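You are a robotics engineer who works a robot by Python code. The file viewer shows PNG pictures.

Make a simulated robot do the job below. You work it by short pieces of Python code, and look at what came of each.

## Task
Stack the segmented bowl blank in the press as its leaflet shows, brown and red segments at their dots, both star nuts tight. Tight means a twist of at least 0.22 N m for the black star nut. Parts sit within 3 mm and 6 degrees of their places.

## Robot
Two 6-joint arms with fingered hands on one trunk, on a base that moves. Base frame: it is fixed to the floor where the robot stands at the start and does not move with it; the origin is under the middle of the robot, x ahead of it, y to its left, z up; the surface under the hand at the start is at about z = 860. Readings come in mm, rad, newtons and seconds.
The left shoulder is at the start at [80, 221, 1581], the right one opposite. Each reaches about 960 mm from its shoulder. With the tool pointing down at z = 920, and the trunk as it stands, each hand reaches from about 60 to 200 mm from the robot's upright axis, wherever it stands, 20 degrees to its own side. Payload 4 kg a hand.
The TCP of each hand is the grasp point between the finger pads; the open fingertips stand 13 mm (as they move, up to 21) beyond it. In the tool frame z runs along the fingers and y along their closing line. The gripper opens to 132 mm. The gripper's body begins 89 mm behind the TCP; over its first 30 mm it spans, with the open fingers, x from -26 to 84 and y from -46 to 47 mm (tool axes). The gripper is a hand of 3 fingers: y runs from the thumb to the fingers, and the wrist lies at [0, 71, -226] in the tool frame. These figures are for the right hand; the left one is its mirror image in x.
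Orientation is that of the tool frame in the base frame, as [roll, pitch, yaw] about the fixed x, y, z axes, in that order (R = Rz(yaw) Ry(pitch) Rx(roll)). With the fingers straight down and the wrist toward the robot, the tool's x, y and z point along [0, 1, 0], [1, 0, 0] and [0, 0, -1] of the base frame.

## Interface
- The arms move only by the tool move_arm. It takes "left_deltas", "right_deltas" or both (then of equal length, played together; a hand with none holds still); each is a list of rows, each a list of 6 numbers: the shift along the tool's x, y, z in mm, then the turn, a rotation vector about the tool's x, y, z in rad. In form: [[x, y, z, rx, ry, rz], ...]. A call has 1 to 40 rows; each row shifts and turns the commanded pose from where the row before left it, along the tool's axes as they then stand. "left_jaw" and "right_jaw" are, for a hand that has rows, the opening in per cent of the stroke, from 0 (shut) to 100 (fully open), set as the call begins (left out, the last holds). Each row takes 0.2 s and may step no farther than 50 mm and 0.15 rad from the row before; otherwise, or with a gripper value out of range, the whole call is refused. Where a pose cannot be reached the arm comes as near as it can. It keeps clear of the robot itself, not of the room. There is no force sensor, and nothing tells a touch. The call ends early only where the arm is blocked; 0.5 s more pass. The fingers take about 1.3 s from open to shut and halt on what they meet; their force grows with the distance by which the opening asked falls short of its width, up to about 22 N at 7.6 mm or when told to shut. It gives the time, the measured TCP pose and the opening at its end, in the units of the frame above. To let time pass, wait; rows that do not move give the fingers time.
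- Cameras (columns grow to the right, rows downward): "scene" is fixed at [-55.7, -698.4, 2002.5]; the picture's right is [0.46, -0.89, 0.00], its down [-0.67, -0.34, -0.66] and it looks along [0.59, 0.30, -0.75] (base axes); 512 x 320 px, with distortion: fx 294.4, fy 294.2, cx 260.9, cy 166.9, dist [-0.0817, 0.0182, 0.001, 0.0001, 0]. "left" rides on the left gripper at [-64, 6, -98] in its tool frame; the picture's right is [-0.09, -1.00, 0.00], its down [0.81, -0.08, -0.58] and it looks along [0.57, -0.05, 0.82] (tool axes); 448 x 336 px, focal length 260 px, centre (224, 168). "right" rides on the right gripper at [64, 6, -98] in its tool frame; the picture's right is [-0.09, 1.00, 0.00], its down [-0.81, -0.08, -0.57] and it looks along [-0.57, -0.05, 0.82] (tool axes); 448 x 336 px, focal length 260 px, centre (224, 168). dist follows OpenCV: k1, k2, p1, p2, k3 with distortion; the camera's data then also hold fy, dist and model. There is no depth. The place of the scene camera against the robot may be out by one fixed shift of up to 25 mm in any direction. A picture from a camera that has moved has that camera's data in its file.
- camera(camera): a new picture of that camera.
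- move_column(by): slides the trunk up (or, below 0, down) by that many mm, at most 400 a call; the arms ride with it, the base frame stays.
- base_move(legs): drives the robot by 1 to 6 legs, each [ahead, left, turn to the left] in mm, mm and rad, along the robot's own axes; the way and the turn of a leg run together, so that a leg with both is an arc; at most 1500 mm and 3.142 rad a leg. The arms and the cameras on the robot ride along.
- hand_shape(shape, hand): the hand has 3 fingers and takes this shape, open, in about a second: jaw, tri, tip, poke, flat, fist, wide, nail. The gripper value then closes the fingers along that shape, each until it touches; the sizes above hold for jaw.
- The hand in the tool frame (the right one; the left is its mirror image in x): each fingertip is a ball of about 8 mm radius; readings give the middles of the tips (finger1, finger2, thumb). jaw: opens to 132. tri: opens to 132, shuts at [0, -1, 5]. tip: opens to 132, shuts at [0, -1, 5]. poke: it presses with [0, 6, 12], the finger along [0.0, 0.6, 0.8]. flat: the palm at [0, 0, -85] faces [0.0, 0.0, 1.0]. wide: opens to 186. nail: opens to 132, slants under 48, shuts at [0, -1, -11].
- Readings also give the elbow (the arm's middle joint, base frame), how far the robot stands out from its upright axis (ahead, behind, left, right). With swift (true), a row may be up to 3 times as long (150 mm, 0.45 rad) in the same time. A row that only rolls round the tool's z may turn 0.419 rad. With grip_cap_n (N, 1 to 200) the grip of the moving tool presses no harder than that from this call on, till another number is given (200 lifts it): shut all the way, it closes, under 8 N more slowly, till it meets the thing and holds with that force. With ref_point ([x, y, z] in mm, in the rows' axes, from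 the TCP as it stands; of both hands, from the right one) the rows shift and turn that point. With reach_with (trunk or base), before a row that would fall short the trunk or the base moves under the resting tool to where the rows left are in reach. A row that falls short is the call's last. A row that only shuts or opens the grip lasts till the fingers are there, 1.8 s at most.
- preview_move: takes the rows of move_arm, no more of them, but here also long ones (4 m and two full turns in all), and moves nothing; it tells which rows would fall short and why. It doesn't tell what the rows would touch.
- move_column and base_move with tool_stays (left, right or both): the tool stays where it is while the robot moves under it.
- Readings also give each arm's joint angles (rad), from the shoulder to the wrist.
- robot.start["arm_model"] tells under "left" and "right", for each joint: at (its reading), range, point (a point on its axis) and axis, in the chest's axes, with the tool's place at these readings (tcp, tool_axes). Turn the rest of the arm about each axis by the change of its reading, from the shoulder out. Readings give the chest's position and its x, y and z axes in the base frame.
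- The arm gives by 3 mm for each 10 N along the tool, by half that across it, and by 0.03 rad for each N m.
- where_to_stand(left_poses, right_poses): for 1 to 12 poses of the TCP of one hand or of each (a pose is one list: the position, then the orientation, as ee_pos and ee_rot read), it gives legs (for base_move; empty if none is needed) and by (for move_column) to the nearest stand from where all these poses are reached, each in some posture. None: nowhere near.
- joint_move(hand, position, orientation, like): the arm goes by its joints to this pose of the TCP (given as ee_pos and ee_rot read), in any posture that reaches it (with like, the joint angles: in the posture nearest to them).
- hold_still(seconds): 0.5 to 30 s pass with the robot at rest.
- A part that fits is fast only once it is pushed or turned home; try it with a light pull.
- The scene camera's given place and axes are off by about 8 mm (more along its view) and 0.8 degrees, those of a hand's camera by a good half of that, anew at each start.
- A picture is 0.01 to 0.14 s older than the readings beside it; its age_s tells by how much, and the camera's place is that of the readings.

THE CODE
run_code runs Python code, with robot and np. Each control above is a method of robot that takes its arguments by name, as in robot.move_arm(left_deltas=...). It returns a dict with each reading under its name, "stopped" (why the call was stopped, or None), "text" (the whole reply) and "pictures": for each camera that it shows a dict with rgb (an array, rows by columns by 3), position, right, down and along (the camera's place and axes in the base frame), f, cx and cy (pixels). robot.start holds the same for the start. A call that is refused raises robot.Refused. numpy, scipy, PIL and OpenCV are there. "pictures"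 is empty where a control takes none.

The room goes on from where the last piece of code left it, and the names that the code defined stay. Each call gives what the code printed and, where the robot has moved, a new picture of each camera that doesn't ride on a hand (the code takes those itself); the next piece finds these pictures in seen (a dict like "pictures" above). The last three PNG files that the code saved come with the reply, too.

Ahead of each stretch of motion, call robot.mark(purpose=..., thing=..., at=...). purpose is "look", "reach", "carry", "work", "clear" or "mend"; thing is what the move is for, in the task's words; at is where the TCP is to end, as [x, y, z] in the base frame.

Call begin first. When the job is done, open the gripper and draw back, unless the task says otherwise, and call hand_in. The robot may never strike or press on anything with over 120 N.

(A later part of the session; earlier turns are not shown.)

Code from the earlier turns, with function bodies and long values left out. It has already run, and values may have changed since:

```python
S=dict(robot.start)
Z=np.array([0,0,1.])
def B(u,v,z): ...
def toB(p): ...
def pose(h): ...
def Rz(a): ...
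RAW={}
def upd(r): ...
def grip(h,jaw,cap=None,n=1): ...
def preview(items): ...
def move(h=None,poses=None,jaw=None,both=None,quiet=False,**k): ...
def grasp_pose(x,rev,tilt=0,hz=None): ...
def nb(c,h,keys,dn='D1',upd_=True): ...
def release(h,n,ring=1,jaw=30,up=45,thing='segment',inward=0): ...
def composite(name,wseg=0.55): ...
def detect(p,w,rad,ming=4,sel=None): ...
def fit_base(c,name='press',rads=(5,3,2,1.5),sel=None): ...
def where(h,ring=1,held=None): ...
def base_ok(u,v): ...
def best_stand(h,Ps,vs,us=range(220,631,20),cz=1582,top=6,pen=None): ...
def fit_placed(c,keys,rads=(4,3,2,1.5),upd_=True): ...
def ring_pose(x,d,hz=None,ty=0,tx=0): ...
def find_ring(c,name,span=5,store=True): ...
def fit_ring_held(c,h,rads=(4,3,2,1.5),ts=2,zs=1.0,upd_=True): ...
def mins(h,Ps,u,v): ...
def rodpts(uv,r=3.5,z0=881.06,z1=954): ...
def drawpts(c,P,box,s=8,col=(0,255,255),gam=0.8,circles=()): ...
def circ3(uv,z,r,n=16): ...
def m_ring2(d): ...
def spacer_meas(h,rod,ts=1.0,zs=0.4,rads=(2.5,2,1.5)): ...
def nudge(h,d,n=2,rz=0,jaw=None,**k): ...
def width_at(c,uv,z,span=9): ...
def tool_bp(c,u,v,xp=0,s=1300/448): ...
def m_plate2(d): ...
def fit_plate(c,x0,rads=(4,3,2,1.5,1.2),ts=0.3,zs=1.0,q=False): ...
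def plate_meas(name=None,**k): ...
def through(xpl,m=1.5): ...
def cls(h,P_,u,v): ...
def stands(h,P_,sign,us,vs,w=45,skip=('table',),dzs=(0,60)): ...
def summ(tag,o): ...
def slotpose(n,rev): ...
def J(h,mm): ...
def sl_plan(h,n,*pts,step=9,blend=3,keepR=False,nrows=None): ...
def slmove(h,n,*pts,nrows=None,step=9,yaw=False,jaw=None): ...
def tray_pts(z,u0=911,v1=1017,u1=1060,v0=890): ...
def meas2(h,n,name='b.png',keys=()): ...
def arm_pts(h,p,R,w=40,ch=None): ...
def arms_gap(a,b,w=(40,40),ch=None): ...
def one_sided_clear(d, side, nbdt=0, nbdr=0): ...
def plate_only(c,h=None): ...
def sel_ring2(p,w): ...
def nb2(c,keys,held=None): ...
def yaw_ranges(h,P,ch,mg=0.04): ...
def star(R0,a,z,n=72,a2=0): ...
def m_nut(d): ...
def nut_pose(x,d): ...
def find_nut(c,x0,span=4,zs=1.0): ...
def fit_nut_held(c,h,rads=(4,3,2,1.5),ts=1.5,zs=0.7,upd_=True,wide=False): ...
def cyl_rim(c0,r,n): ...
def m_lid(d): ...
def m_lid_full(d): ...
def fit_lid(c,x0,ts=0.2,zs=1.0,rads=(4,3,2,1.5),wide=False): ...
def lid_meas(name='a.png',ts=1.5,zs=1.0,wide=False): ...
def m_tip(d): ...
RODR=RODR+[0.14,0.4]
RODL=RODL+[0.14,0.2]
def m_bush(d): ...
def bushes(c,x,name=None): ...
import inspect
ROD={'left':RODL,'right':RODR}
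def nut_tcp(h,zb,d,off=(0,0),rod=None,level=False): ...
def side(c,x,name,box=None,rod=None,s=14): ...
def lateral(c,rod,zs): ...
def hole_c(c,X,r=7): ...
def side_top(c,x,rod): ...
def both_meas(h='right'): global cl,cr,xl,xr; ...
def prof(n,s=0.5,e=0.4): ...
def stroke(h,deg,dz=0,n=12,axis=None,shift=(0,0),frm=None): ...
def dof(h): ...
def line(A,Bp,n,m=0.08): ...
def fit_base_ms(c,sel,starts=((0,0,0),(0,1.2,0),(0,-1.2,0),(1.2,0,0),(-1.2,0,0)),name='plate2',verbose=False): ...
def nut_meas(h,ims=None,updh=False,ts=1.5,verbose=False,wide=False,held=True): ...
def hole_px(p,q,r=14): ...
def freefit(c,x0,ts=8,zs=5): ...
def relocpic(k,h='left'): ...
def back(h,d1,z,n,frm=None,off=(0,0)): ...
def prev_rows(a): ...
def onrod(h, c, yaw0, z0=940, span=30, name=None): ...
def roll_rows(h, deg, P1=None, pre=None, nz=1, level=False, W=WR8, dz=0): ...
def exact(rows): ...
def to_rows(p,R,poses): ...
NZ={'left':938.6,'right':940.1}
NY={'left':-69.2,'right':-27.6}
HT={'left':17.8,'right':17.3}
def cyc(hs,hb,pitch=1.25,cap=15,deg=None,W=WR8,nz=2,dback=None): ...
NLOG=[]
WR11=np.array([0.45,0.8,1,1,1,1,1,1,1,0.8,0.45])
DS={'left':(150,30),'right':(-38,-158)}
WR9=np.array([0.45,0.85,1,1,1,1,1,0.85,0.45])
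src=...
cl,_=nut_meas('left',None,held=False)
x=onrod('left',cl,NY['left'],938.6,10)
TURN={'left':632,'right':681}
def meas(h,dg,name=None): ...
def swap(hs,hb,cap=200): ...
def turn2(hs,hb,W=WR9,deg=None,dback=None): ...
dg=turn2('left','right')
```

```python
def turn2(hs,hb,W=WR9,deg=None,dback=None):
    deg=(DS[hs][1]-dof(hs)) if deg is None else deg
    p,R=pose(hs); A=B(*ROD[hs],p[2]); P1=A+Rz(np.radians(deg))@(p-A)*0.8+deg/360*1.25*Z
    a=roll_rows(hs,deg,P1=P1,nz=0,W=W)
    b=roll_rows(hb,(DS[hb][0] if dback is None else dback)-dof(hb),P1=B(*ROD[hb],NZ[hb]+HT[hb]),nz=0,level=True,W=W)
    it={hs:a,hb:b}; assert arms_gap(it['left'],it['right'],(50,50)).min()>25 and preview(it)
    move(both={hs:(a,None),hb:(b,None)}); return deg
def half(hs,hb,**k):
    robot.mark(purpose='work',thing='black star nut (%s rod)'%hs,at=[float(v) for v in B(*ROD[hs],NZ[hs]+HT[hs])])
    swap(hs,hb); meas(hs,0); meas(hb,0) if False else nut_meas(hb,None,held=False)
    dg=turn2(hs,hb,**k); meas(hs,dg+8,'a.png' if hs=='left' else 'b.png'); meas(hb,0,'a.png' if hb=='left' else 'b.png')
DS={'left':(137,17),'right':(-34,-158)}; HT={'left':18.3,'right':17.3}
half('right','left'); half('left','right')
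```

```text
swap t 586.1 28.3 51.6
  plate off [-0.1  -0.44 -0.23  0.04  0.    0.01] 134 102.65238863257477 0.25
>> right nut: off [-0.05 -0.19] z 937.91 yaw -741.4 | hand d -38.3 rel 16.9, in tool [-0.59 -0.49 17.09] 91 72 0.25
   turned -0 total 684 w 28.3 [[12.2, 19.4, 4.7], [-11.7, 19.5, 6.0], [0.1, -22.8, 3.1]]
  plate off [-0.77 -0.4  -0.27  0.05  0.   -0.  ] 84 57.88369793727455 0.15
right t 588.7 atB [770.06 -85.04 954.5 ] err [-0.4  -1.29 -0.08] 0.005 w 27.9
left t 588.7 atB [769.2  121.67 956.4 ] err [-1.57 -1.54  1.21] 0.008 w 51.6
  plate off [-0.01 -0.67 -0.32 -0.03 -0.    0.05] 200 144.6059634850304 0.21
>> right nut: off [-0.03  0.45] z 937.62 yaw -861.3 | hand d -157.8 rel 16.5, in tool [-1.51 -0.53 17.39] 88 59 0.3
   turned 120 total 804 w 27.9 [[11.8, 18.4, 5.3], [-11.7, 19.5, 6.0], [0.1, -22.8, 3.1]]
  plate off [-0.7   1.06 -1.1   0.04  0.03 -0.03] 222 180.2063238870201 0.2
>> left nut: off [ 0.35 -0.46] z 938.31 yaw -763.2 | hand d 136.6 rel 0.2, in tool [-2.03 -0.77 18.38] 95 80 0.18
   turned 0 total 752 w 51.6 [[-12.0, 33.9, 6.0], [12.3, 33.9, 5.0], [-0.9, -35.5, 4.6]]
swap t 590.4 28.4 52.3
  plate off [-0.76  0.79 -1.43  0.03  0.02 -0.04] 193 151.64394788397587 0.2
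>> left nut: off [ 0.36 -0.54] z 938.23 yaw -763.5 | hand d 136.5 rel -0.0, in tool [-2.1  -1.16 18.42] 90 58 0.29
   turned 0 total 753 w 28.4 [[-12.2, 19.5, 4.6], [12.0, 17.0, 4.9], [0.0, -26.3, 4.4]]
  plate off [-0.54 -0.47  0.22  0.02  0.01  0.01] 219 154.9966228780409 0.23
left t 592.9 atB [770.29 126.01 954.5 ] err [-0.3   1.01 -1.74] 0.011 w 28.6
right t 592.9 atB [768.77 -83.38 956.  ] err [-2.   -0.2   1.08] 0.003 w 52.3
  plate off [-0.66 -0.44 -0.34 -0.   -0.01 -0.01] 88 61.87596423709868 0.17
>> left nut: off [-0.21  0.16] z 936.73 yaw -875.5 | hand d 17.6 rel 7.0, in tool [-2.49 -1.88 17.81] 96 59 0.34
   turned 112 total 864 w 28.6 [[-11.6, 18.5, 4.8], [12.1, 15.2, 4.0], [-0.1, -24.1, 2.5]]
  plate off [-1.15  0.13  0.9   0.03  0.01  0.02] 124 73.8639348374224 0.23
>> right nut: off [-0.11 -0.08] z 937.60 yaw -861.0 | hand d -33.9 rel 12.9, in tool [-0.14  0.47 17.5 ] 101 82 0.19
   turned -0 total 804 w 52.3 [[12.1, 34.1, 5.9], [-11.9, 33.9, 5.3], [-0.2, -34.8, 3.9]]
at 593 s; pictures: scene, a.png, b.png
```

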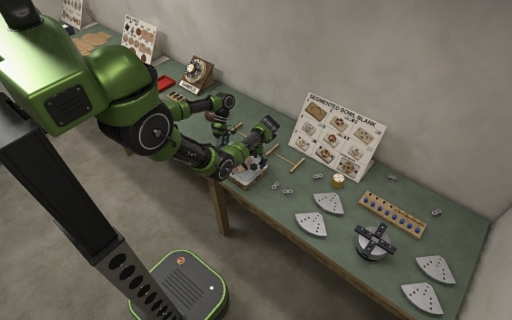

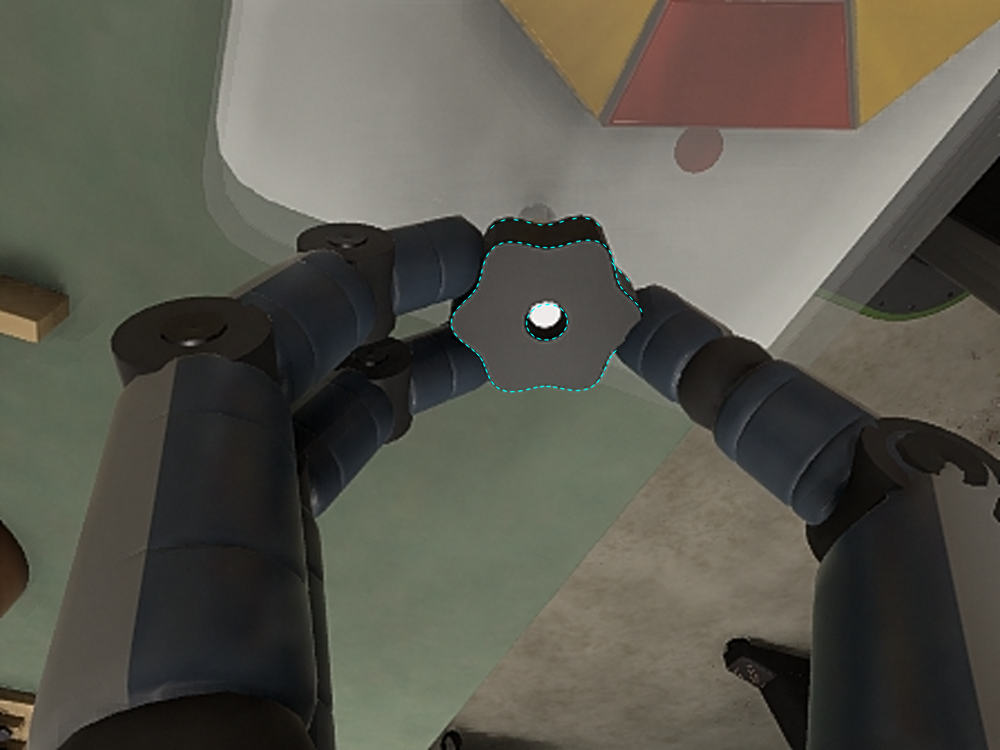

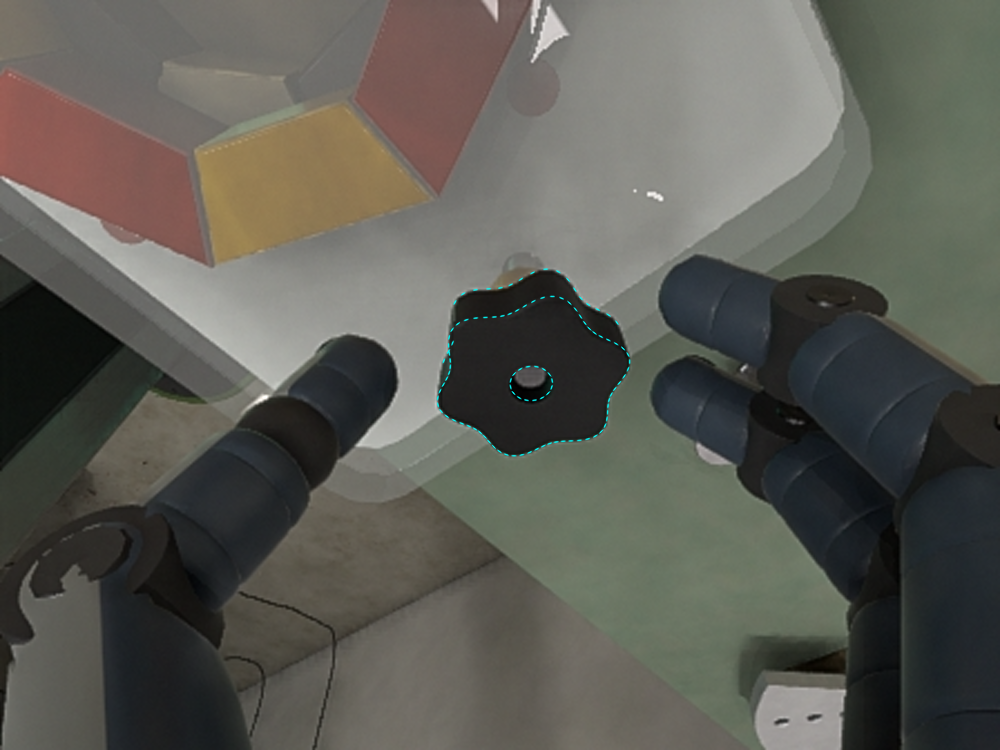

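```python
import io,contextlib
def half(hs,hb,**k):
    robot.mark(purpose='work',thing='black star nut (%s rod)'%hs,at=[float(v) for v in B(*ROD[hs],NZ[hs]+HT[hs])])
    buf=io.StringIO()
    try:
        with contextlib.redirect_stdout(buf):
            swap(hs,hb); meas(hs,0); nut_meas(hb,None,held=False); y0=NY[hs]; d0=dof(hs)
            dg=turn2(hs,hb,**k); meas(hs,dg+8,'a.png' if hs=='left' else 'b.png'); meas(hb,0,'a.png' if hb=='left' else 'b.png')
    finally: print('\n'.join(l for l in buf.getvalue().split('\n') if l and not l.startswith('  plate')))
    lag=(NY[hs]-y0)-(dof(hs)-d0); print('== %s lag %.1f'%(hs,lag)); return lag
DS={'left':(144,17),'right':(-34,-158)}
for hs,hb in [('right','left'),('left','right')]*2:
    if abs(half(hs,hb))>14: break
```

```text
swap t 595.1 29.4 51.0
>> right nut: off [-0.12 -0.18] z 937.58 yaw -860.8 | hand d -34.0 rel 13.2, in tool [-0.14  0.31 16.64] 86 58 0.23
   turned -0 total 804 w 29.4 [[12.4, 20.1, 4.9], [-12.3, 20.4, 5.3], [-0.4, -23.2, 2.8]]
right t 598.5 atB [771.83 -83.32 954.6 ] err [ 0.84 -0.31  0.81] 0.006 w 28.8
left t 598.5 atB [769.36 124.16 955.3 ] err [-1.41  0.95  0.27] 0.008 w 51.0
>> right nut: off [-0.11  0.45] z 937.14 yaw -983.9 | hand d -158.0 rel 14.0, in tool [-1.09  0.55 17.09] 92 52 0.42
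   turned 123 total 927 w 28.8 [[12.3, 19.0, 4.8], [-12.3, 20.4, 5.3], [-0.4, -23.2, 2.8]]
>> left nut: off [ 0.43 -0.47] z 937.71 yaw -875.5 | hand d 143.8 rel 0.7, in tool [-0.18 -2.41 17.76] 95 80 0.18
   turned 0 total 864 w 51.0 [[-11.6, 32.7, 5.2], [11.9, 34.2, 6.2], [-0.3, -35.7, 3.6]]
== right lag 0.8
swap t 600.7 27.6 52.1
>> left nut: off [ 0.39 -0.52] z 937.71 yaw -876.0 | hand d 143.8 rel 0.2, in tool [ 0.29 -2.59 16.88] 85 59 0.26
   turned 1 total 865 w 27.6 [[-12.0, 16.2, 5.4], [11.8, 16.4, 4.8], [-0.2, -28.4, 4.1]]
left t 603.1 atB [773.   123.02 955.  ] err [ 0.68 -0.49  0.85] 0.006 w 27.6
right t 603.1 atB [770.6 -83.8 954.7] err [-0.17 -0.61  0.26] 0.003 w 52.1
>> left nut: off [-0.08  0.16] z 936.36 yaw -1001.3 | hand d 17.3 rel 1.3, in tool [ 1.13 -2.31 17.8 ] 94 68 0.3
   turned 125 total 990 w 27.6 [[-11.8, 17.0, 5.0], [11.8, 16.4, 4.8], [0.0, -27.1, 3.8]]
>> right nut: off [-0.   -0.19] z 937.01 yaw -983.7 | hand d -34.0 rel 10.3, in tool [ 0.19 -0.69 16.69] 102 82 0.18
   turned -0 total 927 w 52.1 [[11.9, 34.1, 5.4], [-12.0, 35.4, 4.9], [-0.7, -34.6, 4.1]]
== left lag 1.2
swap t 604.7 29.0 51.6
>> right nut: off [-0.21 -0.1 ] z 937.15 yaw -983.6 | hand d -34.1 rel 10.5, in tool [ 0.24 -0.85 16.16] 93 65 0.26
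   turned -0 total 926 w 29.0 [[12.7, 18.7, 5.0], [-12.2, 18.9, 4.3], [-0.1, -24.9, 4.4]]
right t 608.1 atB [769.7  -84.82 954.  ] err [-0.42 -1.75  1.11] 0.008 w 28.0
left t 608.1 atB [769.24 121.47 954.  ] err [-1.53 -1.74 -0.66] 0.005 w 51.6
>> right nut: off [-0.01  0.48] z 936.57 yaw -1106.2 | hand d -158.0 rel 11.8, in tool [-0.67 -0.9  16.74] 90 54 0.38
   turned 123 total 1049 w 28.0 [[11.9, 18.0, 4.2], [-12.0, 18.1, 4.7], [-0.4, -24.2, 2.7]]
>> left nut: off [ 0.29 -0.44] z 937.47 yaw -1000.9 | hand d 143.9 rel -4.9, in tool [-0.95 -1.25 16.6 ] 92 78 0.19
   turned -0 total 990 w 51.6 [[-12.4, 33.9, 5.0], [12.4, 34.0, 4.9], [0.8, -34.5, 3.6]]
== right lag 1.3
swap t 610.7 28.2 51.7
>> left nut: off [ 0.21 -0.52] z 937.21 yaw -1002.3 | hand d 144.1 rel -6.4, in tool [ 0.05 -2.47 16.3 ] 84 57 0.27
   turned 1 total 991 w 28.2 [[-11.3, 15.9, 5.1], [11.6, 16.9, 4.5], [-0.4, -27.2, 3.7]]
left t 613.1 atB [771.48 121.56 953.  ] err [-0.79 -2.29 -0.06] 0.005 w 26.7
right t 613.1 atB [770.31 -83.86 952.6 ] err [-0.46 -0.67 -1.27] 0.007 w 51.9
>> left nut: off [-0.05  0.38] z 935.96 yaw -1130.6 | hand d 16.9 rel -7.4, in tool [ 1.84 -1.97 17.22] 85 63 0.28
   turned 128 total 1120 w 26.7 [[-11.3, 15.9, 5.1], [11.6, 16.9, 4.5], [0.5, -26.2, 3.7]]
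>> right nut: off [ 0.16 -0.22] z 936.75 yaw -1106.2 | hand d -34.2 rel 7.9, in tool [ 0.35 -0.07 15.85] 102 84 0.21
   turned 0 total 1049 w 51.9 [[11.9, 33.7, 5.4], [-11.9, 34.2, 4.7], [0.3, -34.6, 4.3]]
== left lag -1.1
at 613 s; pictures: scene, a.png, b.png
```

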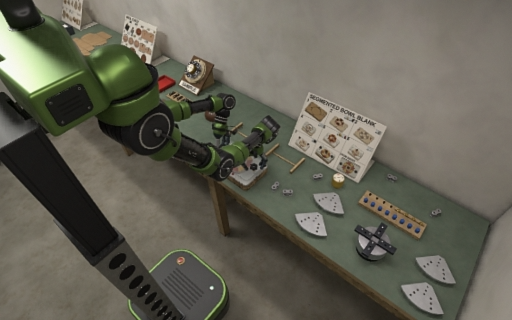

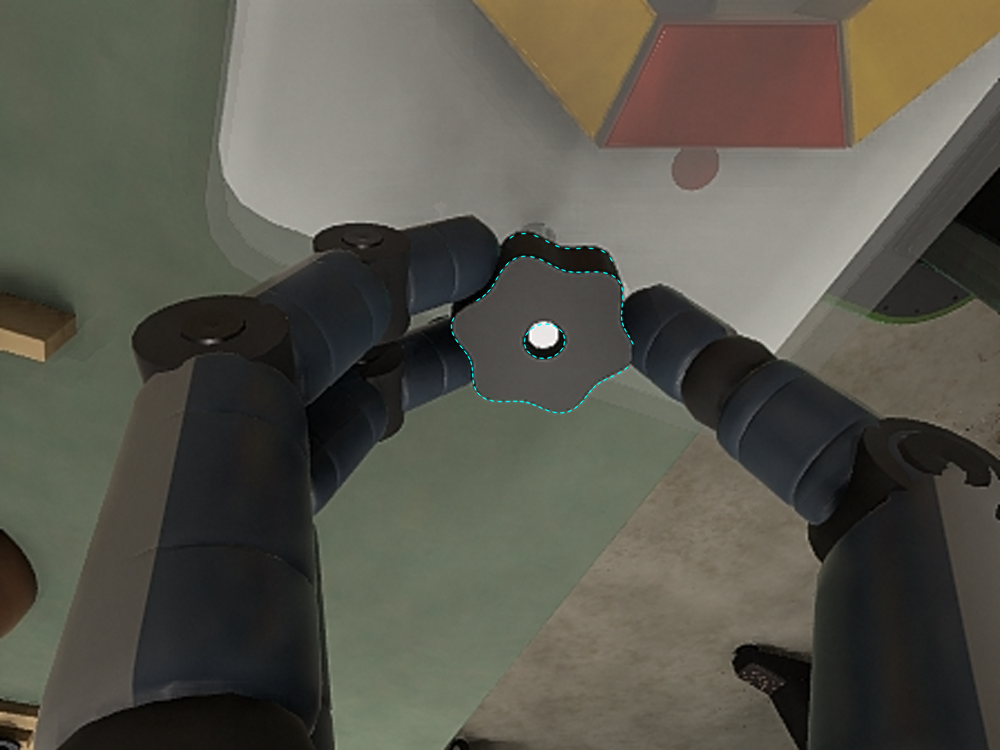

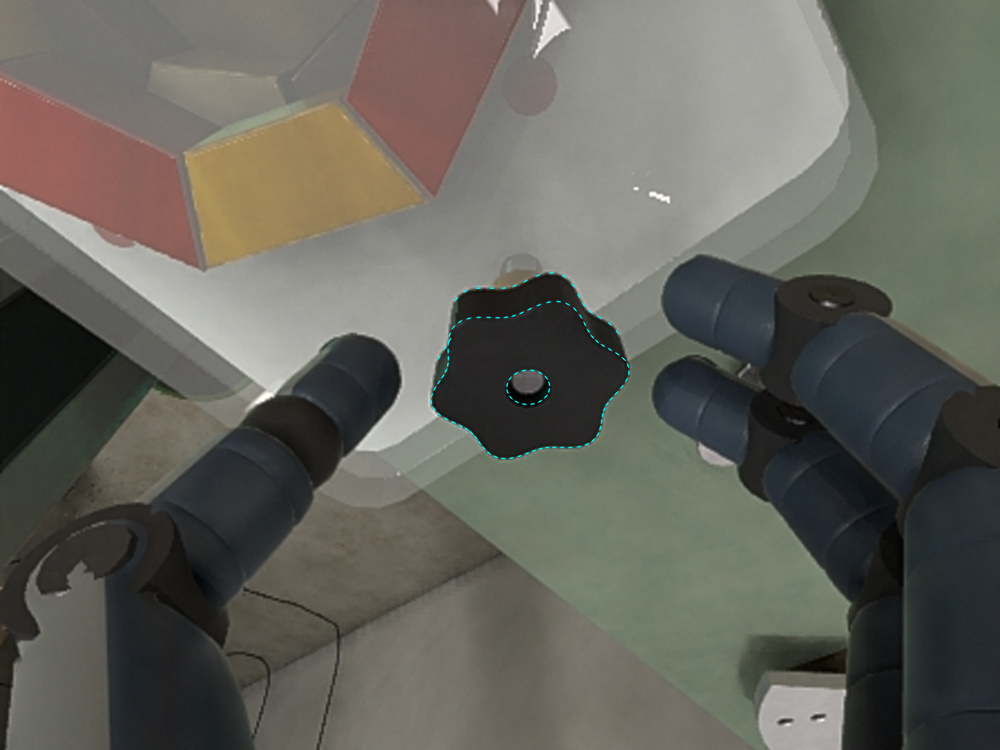

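```python
WR13=np.array([0.5,0.85]+[1]*9+[0.85,0.5])
DS={'left':(130,17),'right':(-34,-158)}
for hs,hb in [('right','left'),('left','right')]:
    if abs(half(hs,hb,W=WR13))>9: break
```

```text
swap t 614.8 30.3 51.9
>> right nut: off [-0.07 -0.16] z 936.67 yaw -1105.8 | hand d -34.3 rel 8.5, in tool [ 1.09 -0.09 15.32] 91 66 0.23
   turned -0 total 1049 w 30.3 [[11.9, 19.6, 5.0], [-11.8, 19.8, 4.5], [-0.6, -24.6, 3.3]]
right t 618.7 atB [770.59 -83.29 952.2 ] err [ 0.27 -0.91  0.64] 0.004 w 28.4
left t 618.7 atB [768.97 121.31 953.2 ] err [-1.8  -1.9  -1.06] 0.002 w 51.9
>> right nut: off [-0.1  0.5] z 936.17 yaw -1226.9 | hand d -158.1 rel 11.2, in tool [-0.41 -0.2  15.53] 94 57 0.4
   turned 121 total 1170 w 28.4 [[12.2, 19.1, 5.7], [-11.8, 19.8, 4.5], [-0.3, -23.5, 2.5]]
>> left nut: off [ 0.25 -0.5 ] z 936.91 yaw -1131.1 | hand d 130.1 rel -1.2, in tool [-1.41 -0.94 17.35] 94 76 0.2
   turned 1 total 1120 w 51.9 [[-11.2, 33.9, 4.6], [12.1, 34.2, 5.0], [0.6, -34.9, 3.5]]
== right lag 2.7
swap t 620.7 29.0 51.8
>> left nut: off [ 0.23 -0.61] z 936.75 yaw -1131.8 | hand d 130.0 rel -1.8, in tool [-0.88 -1.66 16.54] 89 59 0.28
   turned 1 total 1121 w 29.0 [[-12.1, 17.5, 5.2], [12.2, 17.2, 5.0], [-0.4, -27.7, 4.0]]
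left t 623.9 atB [772.47 124.95 952.  ] err [ 1.17  0.69 -0.9 ] 0.004 w 27.2
right t 623.9 atB [770.47 -84.13 954.  ] err [-0.3  -0.95  0.53] 0.003 w 51.8
>> left nut: off [-0.2  0.2] z 935.66 yaw -1236.0 | hand d 17.0 rel 7.0, in tool [-2.1  -2.83 17.  ] 94 55 0.3
   turned 104 total 1225 w 27.2 [[-12.1, 17.5, 5.2], [12.4, 14.0, 5.0], [0.3, -24.9, 3.6]]
>> right nut: off [-0.04 -0.17] z 936.30 yaw -1226.7 | hand d -34.1 rel 7.4, in tool [ 0.34 -0.18 17.56] 102 85 0.19
   turned -0 total 1170 w 51.8 [[12.0, 34.2, 4.8], [-11.6, 34.0, 5.7], [-0.6, -34.8, 4.2]]
== left lag 8.8
at 624 s; pictures: scene, a.png, b.png
```

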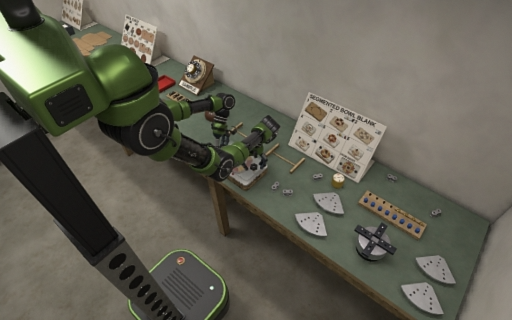

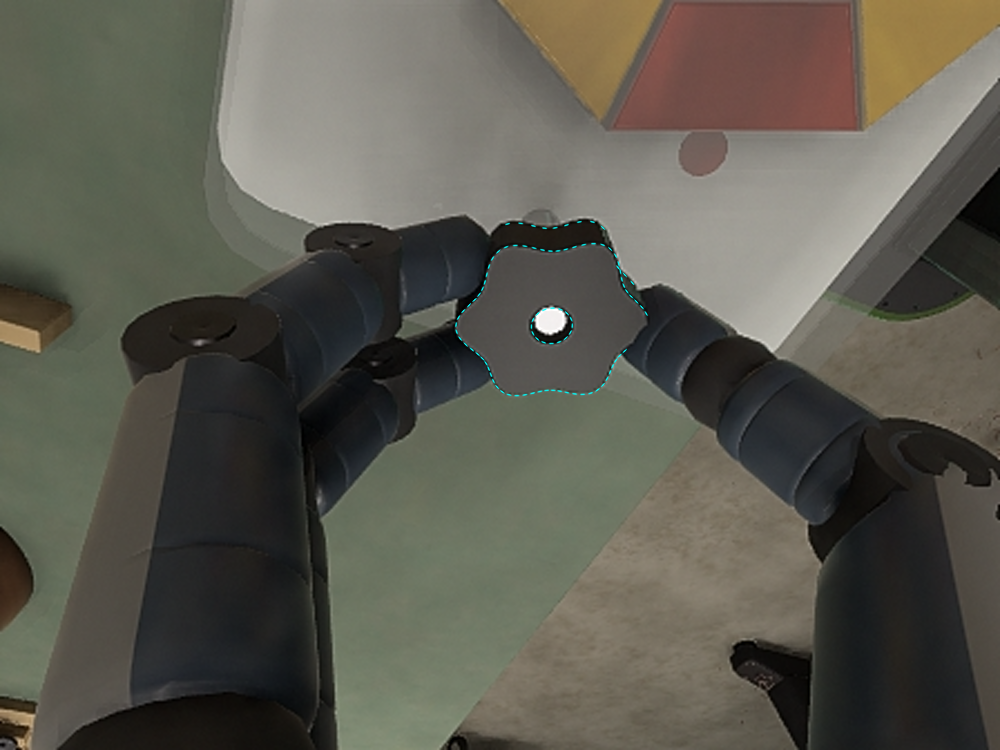

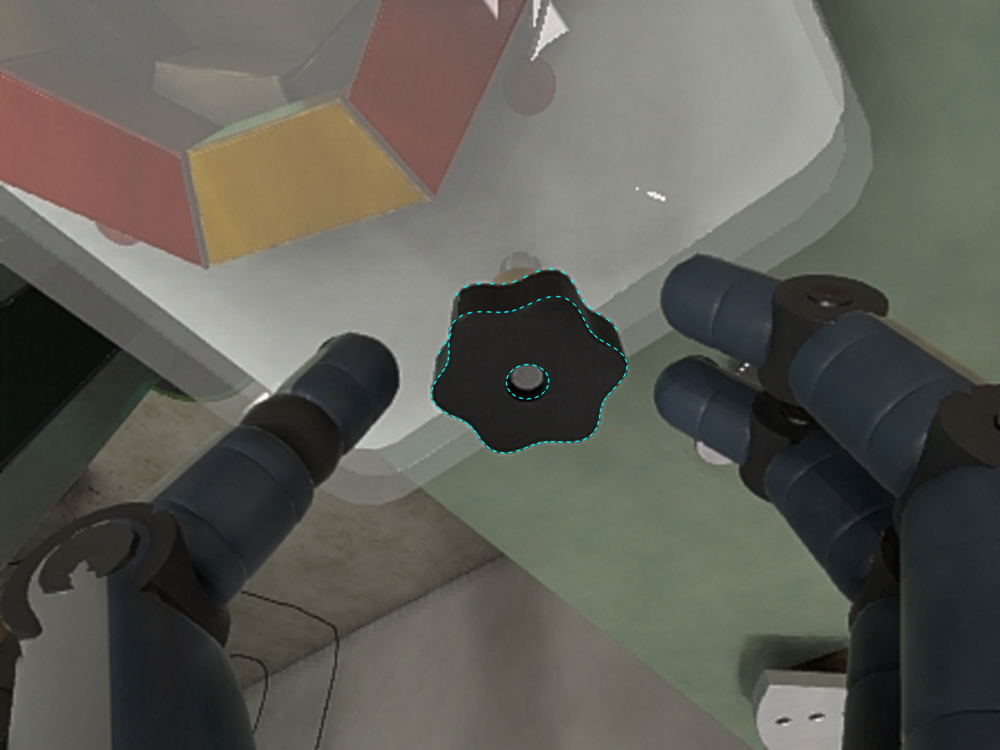

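```python
DS={'left':(148,20),'right':(-34,-158)}
for hs,hb in [('right','left'),('left','right')]:
    if abs(half(hs,hb,W=WR13))>10: break
```

```text
swap t 625.5 30.5 52.4
>> right nut: off [ 0.   -0.14] z 936.45 yaw -1225.9 | hand d -34.2 rel 8.3, in tool [ 0.59  0.35 16.56] 86 69 0.25
   turned -1 total 1169 w 30.5 [[11.5, 20.1, 4.6], [-11.8, 18.7, 4.9], [-0.1, -24.0, 2.3]]
right t 628.8 atB [770.   -83.83 952.4 ] err [-0.79 -1.21 -0.17] 0.008 w 29.0
left t 628.8 atB [769.36 122.32 953.8 ] err [-1.41 -0.89 -0.16] 0.003 w 52.5
>> right nut: off [-0.25  0.42] z 935.94 yaw -1346.8 | hand d -157.7 rel 10.8, in tool [-0.68 -0.38 17.06] 90 57 0.32
   turned 121 total 1290 w 29.0 [[12.3, 19.3, 5.1], [-11.8, 18.7, 4.9], [-0.1, -24.0, 2.3]]
>> left nut: off [ 0.22 -0.42] z 936.81 yaw -1235.4 | hand d 148.0 rel -3.4, in tool [-0.21 -1.05 17.53] 93 69 0.23
   turned -1 total 1224 w 52.5 [[-11.7, 34.4, 4.8], [11.5, 33.9, 5.2], [-0.1, -35.7, 4.4]]
== right lag 2.5
swap t 631.0 28.9 52.2
>> left nut: off [ 0.26 -0.51] z 936.42 yaw -1237.7 | hand d 148.1 rel -5.7, in tool [ 0.45 -1.64 17.43] 83 55 0.32
   turned 2 total 1227 w 28.9 [[-12.0, 17.6, 4.6], [13.0, 18.0, 4.8], [0.0, -26.2, 2.7]]
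left t 634.3 atB [771.92 120.94 953.2 ] err [ 0.32 -2.44 -0.21] 0.006 w 28.2
right t 634.3 atB [770.92 -81.06 953.6 ] err [0.15 2.12 0.36] 0.004 w 52.2
>> left nut: off [-0.21  0.28] z 935.04 yaw -1367.5 | hand d 19.7 rel -7.2, in tool [ 2.13 -1.2  17.95] 90 62 0.34
   turned 130 total 1356 w 28.2 [[-12.0, 17.6, 4.6], [13.0, 18.0, 4.8], [-0.3, -24.8, 3.5]]
>> right nut: off [-0.11 -0.12] z 935.79 yaw -1346.5 | hand d -34.1 rel 7.6, in tool [-2.58 -0.1  16.89] 106 86 0.2
   turned -0 total 1289 w 52.2 [[12.9, 33.5, 5.4], [-12.8, 33.1, 5.4], [-0.1, -35.8, 4.0]]
== left lag -1.5
at 634 s; pictures: scene, a.png, b.png
```

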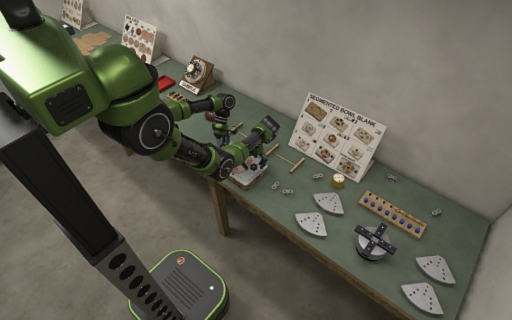

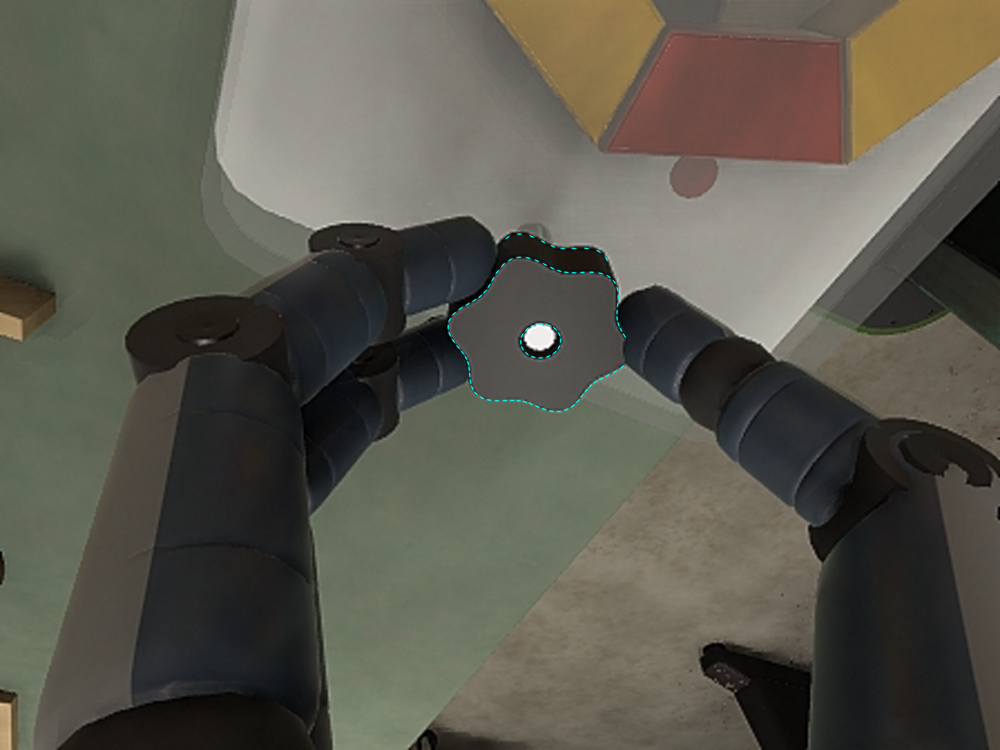

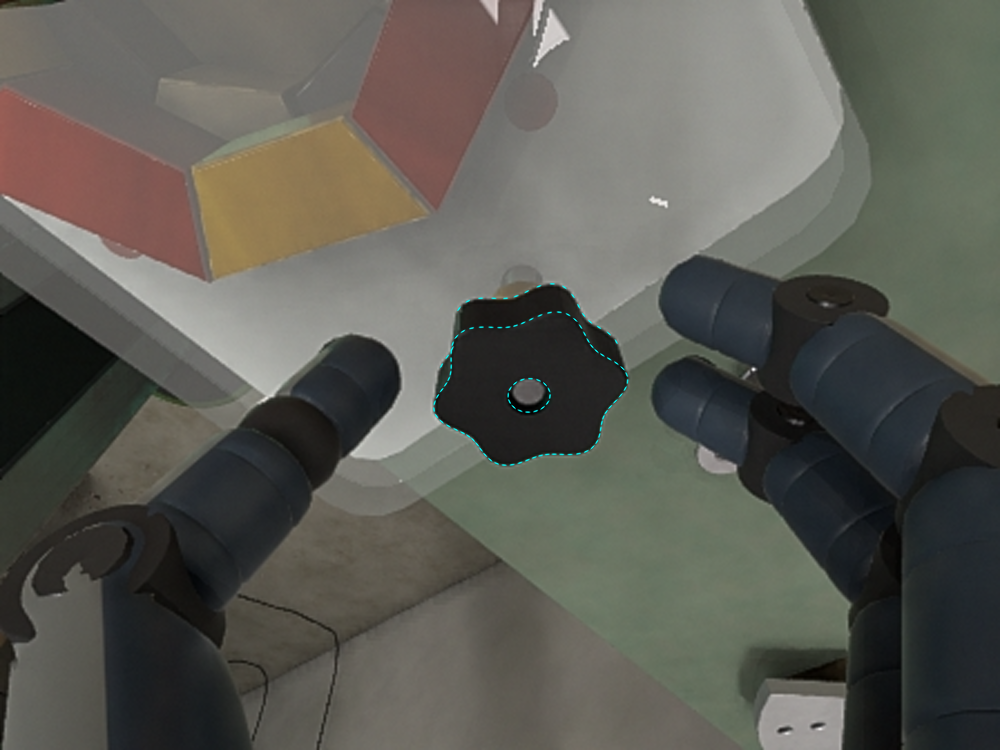

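```python
DS={'left':(137,20),'right':(-34,-158)}
for hs,hb in [('right','left'),('left','right')]:
    if abs(half(hs,hb,W=WR13))>10: break
```

```text
swap t 636.2 28.6 52.2
>> right nut: off [-0.2  -0.14] z 935.88 yaw -1346.1 | hand d -34.3 rel 8.2, in tool [-2.46 -0.45 16.55] 91 66 0.28
   turned -0 total 1289 w 28.6 [[12.2, 16.8, 4.8], [-12.0, 19.9, 4.9], [0.1, -24.8, 2.0]]
right t 639.7 atB [770.72 -86.64 952.2 ] err [-0.43 -1.76  0.18] 0.008 w 28.3
left t 639.7 atB [771.26 122.54 954.8 ] err [ 0.49 -0.68  1.46] 0.006 w 52.2
>> right nut: off [-0.16  0.56] z 935.33 yaw -1468.0 | hand d -157.9 rel 9.9, in tool [-3.09 -0.93 16.92] 90 66 0.36
   turned 122 total 1411 w 28.3 [[12.2, 15.7, 4.3], [-12.4, 18.8, 5.6], [0.1, -24.8, 2.0]]
>> left nut: off [ 0.36 -0.46] z 936.08 yaw -1367.7 | hand d 137.2 rel -5.0, in tool [ 0.04  0.49 18.71] 89 71 0.2
   turned 0 total 1357 w 52.2 [[-11.6, 34.3, 4.0], [12.1, 33.4, 4.7], [0.3, -34.2, 3.4]]
== right lag 1.7
swap t 641.3 29.8 52.5
>> left nut: off [ 0.2  -0.48] z 936.07 yaw -1369.7 | hand d 137.3 rel -7.0, in tool [ 0.64  0.21 18.19] 72 47 0.3
   turned 2 total 1359 w 29.8 [[-12.2, 19.3, 4.2], [12.2, 19.5, 5.0], [0.7, -23.8, 3.3]]
left t 645.4 atB [767.08 127.55 953.3 ] err [-3.28  4.85 -0.55] 0.007 w 27.3
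right t 645.4 atB [770.44 -83.53 950.8 ] err [-0.33 -0.34 -1.83] 0.004 w 52.5
>> left nut: off [-0.29  0.24] z 934.65 yaw -1462.3 | hand d 20.3 rel 17.4, in tool [-3.56  0.2  18.83] 89 51 0.41
   turned 93 total 1451 w 27.3 [[-12.3, 20.8, 4.5], [12.3, 15.8, 3.7], [-0.5, -20.9, 2.9]]
>> right nut: off [-0.09 -0.08] z 935.55 yaw -1467.8 | hand d -34.0 rel 6.2, in tool [-0.14 -0.27 15.66] 105 86 0.22
   turned -0 total 1411 w 52.5 [[11.9, 33.6, 5.0], [-11.1, 34.0, 4.7], [0.3, -34.9, 4.0]]
== left lag 24.4
at 645 s; pictures: scene, a.png, b.png
```

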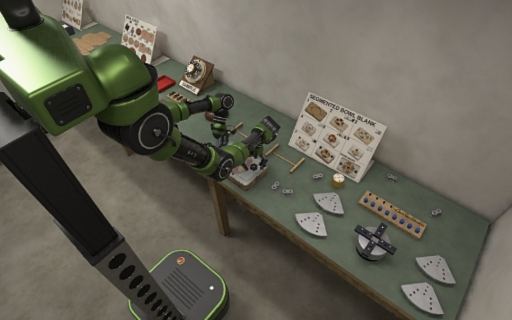

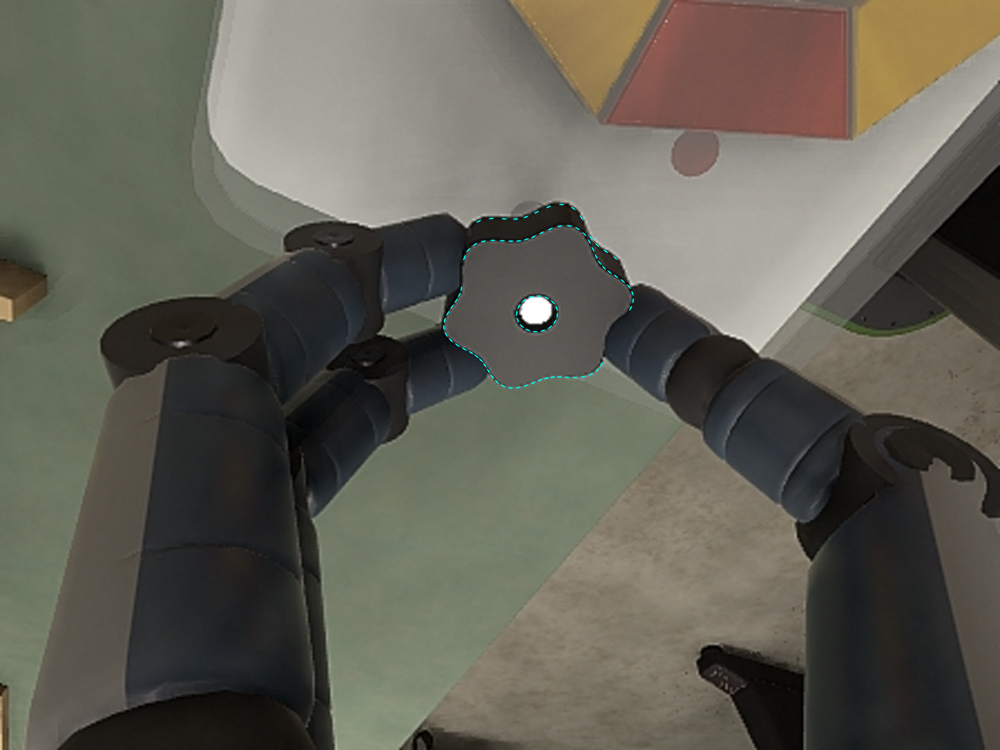

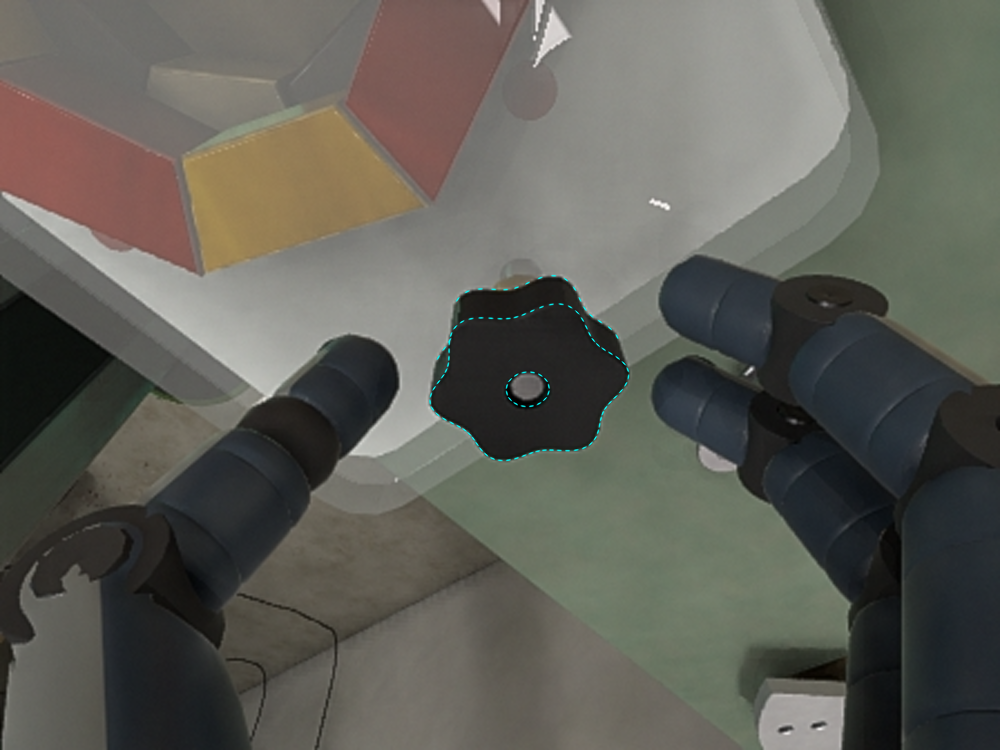

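```python
def rawd(h): y=toB(RAW[h][1][:,1]); return np.arctan2(y[1],y[0])
def state(h): return dict(d=rawd(h),q=np.array(S[h+'_joint angles']),p=toB(RAW[h][0]))
robot.mark(purpose='work',thing='black star nut (right rod)',at=[float(v) for v in B(*RODR,952.5)])
s0=state('left'); swap('right','left'); s1=state('left'); print('left spring',s1['d']-s0['d'],s1['q']-s0['q'],s1['p']-s0['p'])
meas('right',0); meas('left',0)
DS={'left':(140,20),'right':(-34,-158)}
dg=turn2('right','left',W=WR11,deg=-70); meas('right',dg+20,'b.png'); meas('left',0,'a.png');
```

```text
swap t 648.2 30.0 51.8
left spring -0.00899740734103277 [-0.01  0.    0.   -0.    0.    0.   -0.  ] [ 2.13 -7.31  0.8 ]
  plate off [ 0.41  0.35 -0.13  0.04  0.02  0.02] 120 77.43958412228098 0.23
>> right nut: off [-0.1  -0.17] z 935.49 yaw -1467.7 | hand d -34.1 rel 6.5, in tool [ 1.07 -0.91 15.08] 91 63 0.27
   turned -0 total 1411 w 30.0 [[11.8, 19.0, 4.7], [-11.7, 18.3, 5.3], [-0.2, -26.6, 2.6]]
  plate off [-1.73 -0.12 -0.67  0.03 -0.   -0.  ] 98 56.788774719167165 0.16
>> left nut: off [-0.01  0.26] z 935.08 yaw -1462.0 | hand d 19.8 rel 18.2, in tool [ 1.78  1.24 19.7 ] 105 67 0.35
   turned -0 total 1451 w 51.8 [[-12.5, 34.1, 4.2], [11.8, 34.0, 4.7], [-0.1, -34.9, 4.2]]
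right t 651.7 atB [771.23 -84.78 950.9 ] err [ 1.66 -1.15  0.58] 0.011 w 28.7
left t 651.7 atB [770.58 124.23 952.2 ] err [-0.2   1.02 -1.18] 0.004 w 51.8
  plate off [-0.34 -0.04  0.03  0.03 -0.    0.01] 161 112.25844370890073 0.21
>> right nut: off [-0.37 -0.01] z 935.27 yaw -1524.6 | hand d -103.7 rel 19.1, in tool [-1.53 -0.88 15.4 ] 88 56 0.33
   turned 57 total 1467 w 28.7 [[11.7, 18.4, 5.1], [-12.2, 19.5, 5.1], [0.2, -24.2, 2.8]]
  plate off [-0.17  0.57 -0.67  0.05  0.02 -0.04] 217 173.66059478878773 0.22
>> left nut: off [ 0.39 -0.46] z 935.87 yaw -1462.3 | hand d 139.9 rel 17.8, in tool [ 0.67 -1.51 17.07] 92 79 0.17
   turned 0 total 1451 w 51.8 [[-12.5, 34.1, 4.2], [11.8, 34.0, 4.7], [-0.1, -34.9, 4.2]]
at 652 s; pictures: scene, b.png, a.png
```

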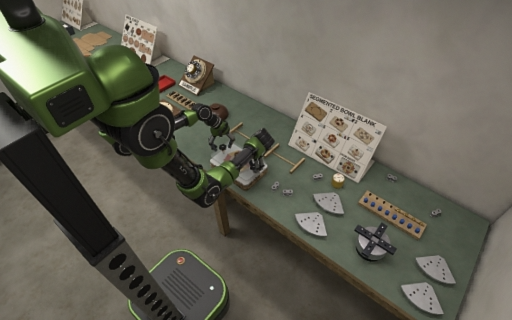

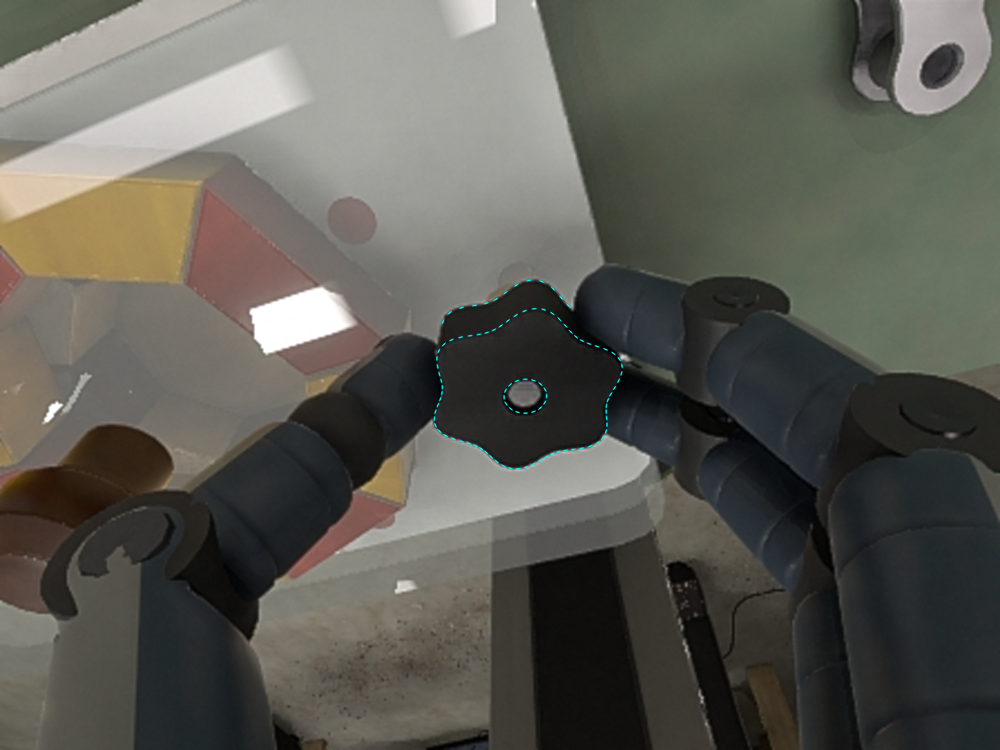

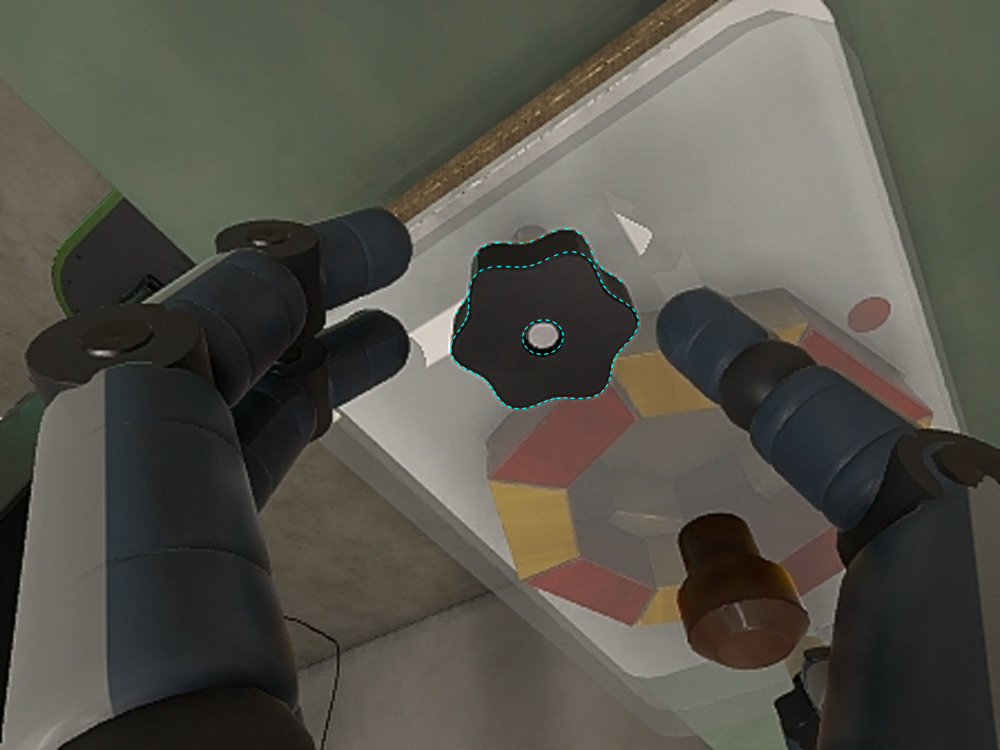

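```python
robot.mark(purpose='work',thing='black star nuts (tighten)',at=[float(v) for v in B(*RODL,953)])
grip('left',0,cap=200); meas('left',0); 
def tight(degs,n=5):
    it={}
    for h,dg in degs.items():
        p,R=pose(h); A=B(*ROD[h],p[2]); it[h]=[(A+Rz(np.radians(dg*s))@(p-A),Rz(np.radians(dg*s))@R) for s in prof(n,0.6,0.6)]
    assert preview(it); s0={h:state(h) for h in it}; y0=dict(NY)
    move(both={h:(a,None) for h,a in it.items()})
    for h,dg in degs.items():
        s1=state(h); short=s1['d']-s0[h]['d']-np.radians(dg); meas(h,dg/2,'a.png' if h=='left' else 'b.png'); print('== %s: hand %.0f nut %.1f, wrist short by %.4f rad'%(h,dg,NY[h]-y0[h],(short+np.pi)%(2*np.pi)-np.pi))
tight({'left':-30,'right':-27})
```

```text
grip left t 653.3 w 27.5 [[-11.5, 19.5, 4.7], [11.5, 19.7, 4.4], [-0.3, -24.6, 4.1]] [770.43 123.99 951.8 ]
  plate off [-0.04  0.21 -0.7   0.02  0.02 -0.04] 220 184.04194359829177 0.2
>> left nut: off [ 0.33 -0.51] z 936.01 yaw -1462.4 | hand d 139.9 rel 17.6, in tool [ 0.61 -1.8  16.57] 89 67 0.2
   turned 0 total 1451 w 27.5 [[-11.5, 19.5, 4.7], [11.5, 19.7, 4.4], [-0.3, -24.6, 4.1]]
left t 655.0 atB [773.01 125.28 951.4 ] err [ 2.22  0.84 -1.19] 0.010 w 27.1
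right t 655.0 atB [770.56 -86.37 950.7 ] err [ 0.22 -1.48 -0.2 ] 0.012 w 28.7
  plate off [-0.03  0.2  -0.38 -0.01  0.02 -0.05] 177 124.18508410458725 0.27
>> left nut: off [ 0.26 -0.66] z 935.59 yaw -1462.9 | hand d 110.5 rel -13.4, in tool [ 2.02 -1.61 16.77] 79 62 0.19
   turned 0 total 1452 w 27.1 [[-12.1, 15.5, 5.4], [11.6, 18.9, 4.7], [-0.5, -24.0, 3.8]]
== left: hand -30 nut -0.5, wrist short by 0.0096 rad
  plate off [-0.09 -0.46 -0.1   0.06 -0.01 -0.02] 275 199.40367616243392 0.23
>> right nut: off [-0.43  0.4 ] z 935.22 yaw -1549.4 | hand d -130.1 rel 20.7, in tool [-2.26 -1.65 15.42] 93 56 0.35
   turned 25 total 1492 w 28.7 [[11.4, 16.2, 4.4], [-12.2, 19.5, 5.1], [0.2, -24.2, 2.8]]
== right: hand -27 nut -24.7, wrist short by 0.0103 rad
at 655 s; pictures: scene, a.png, b.png
```

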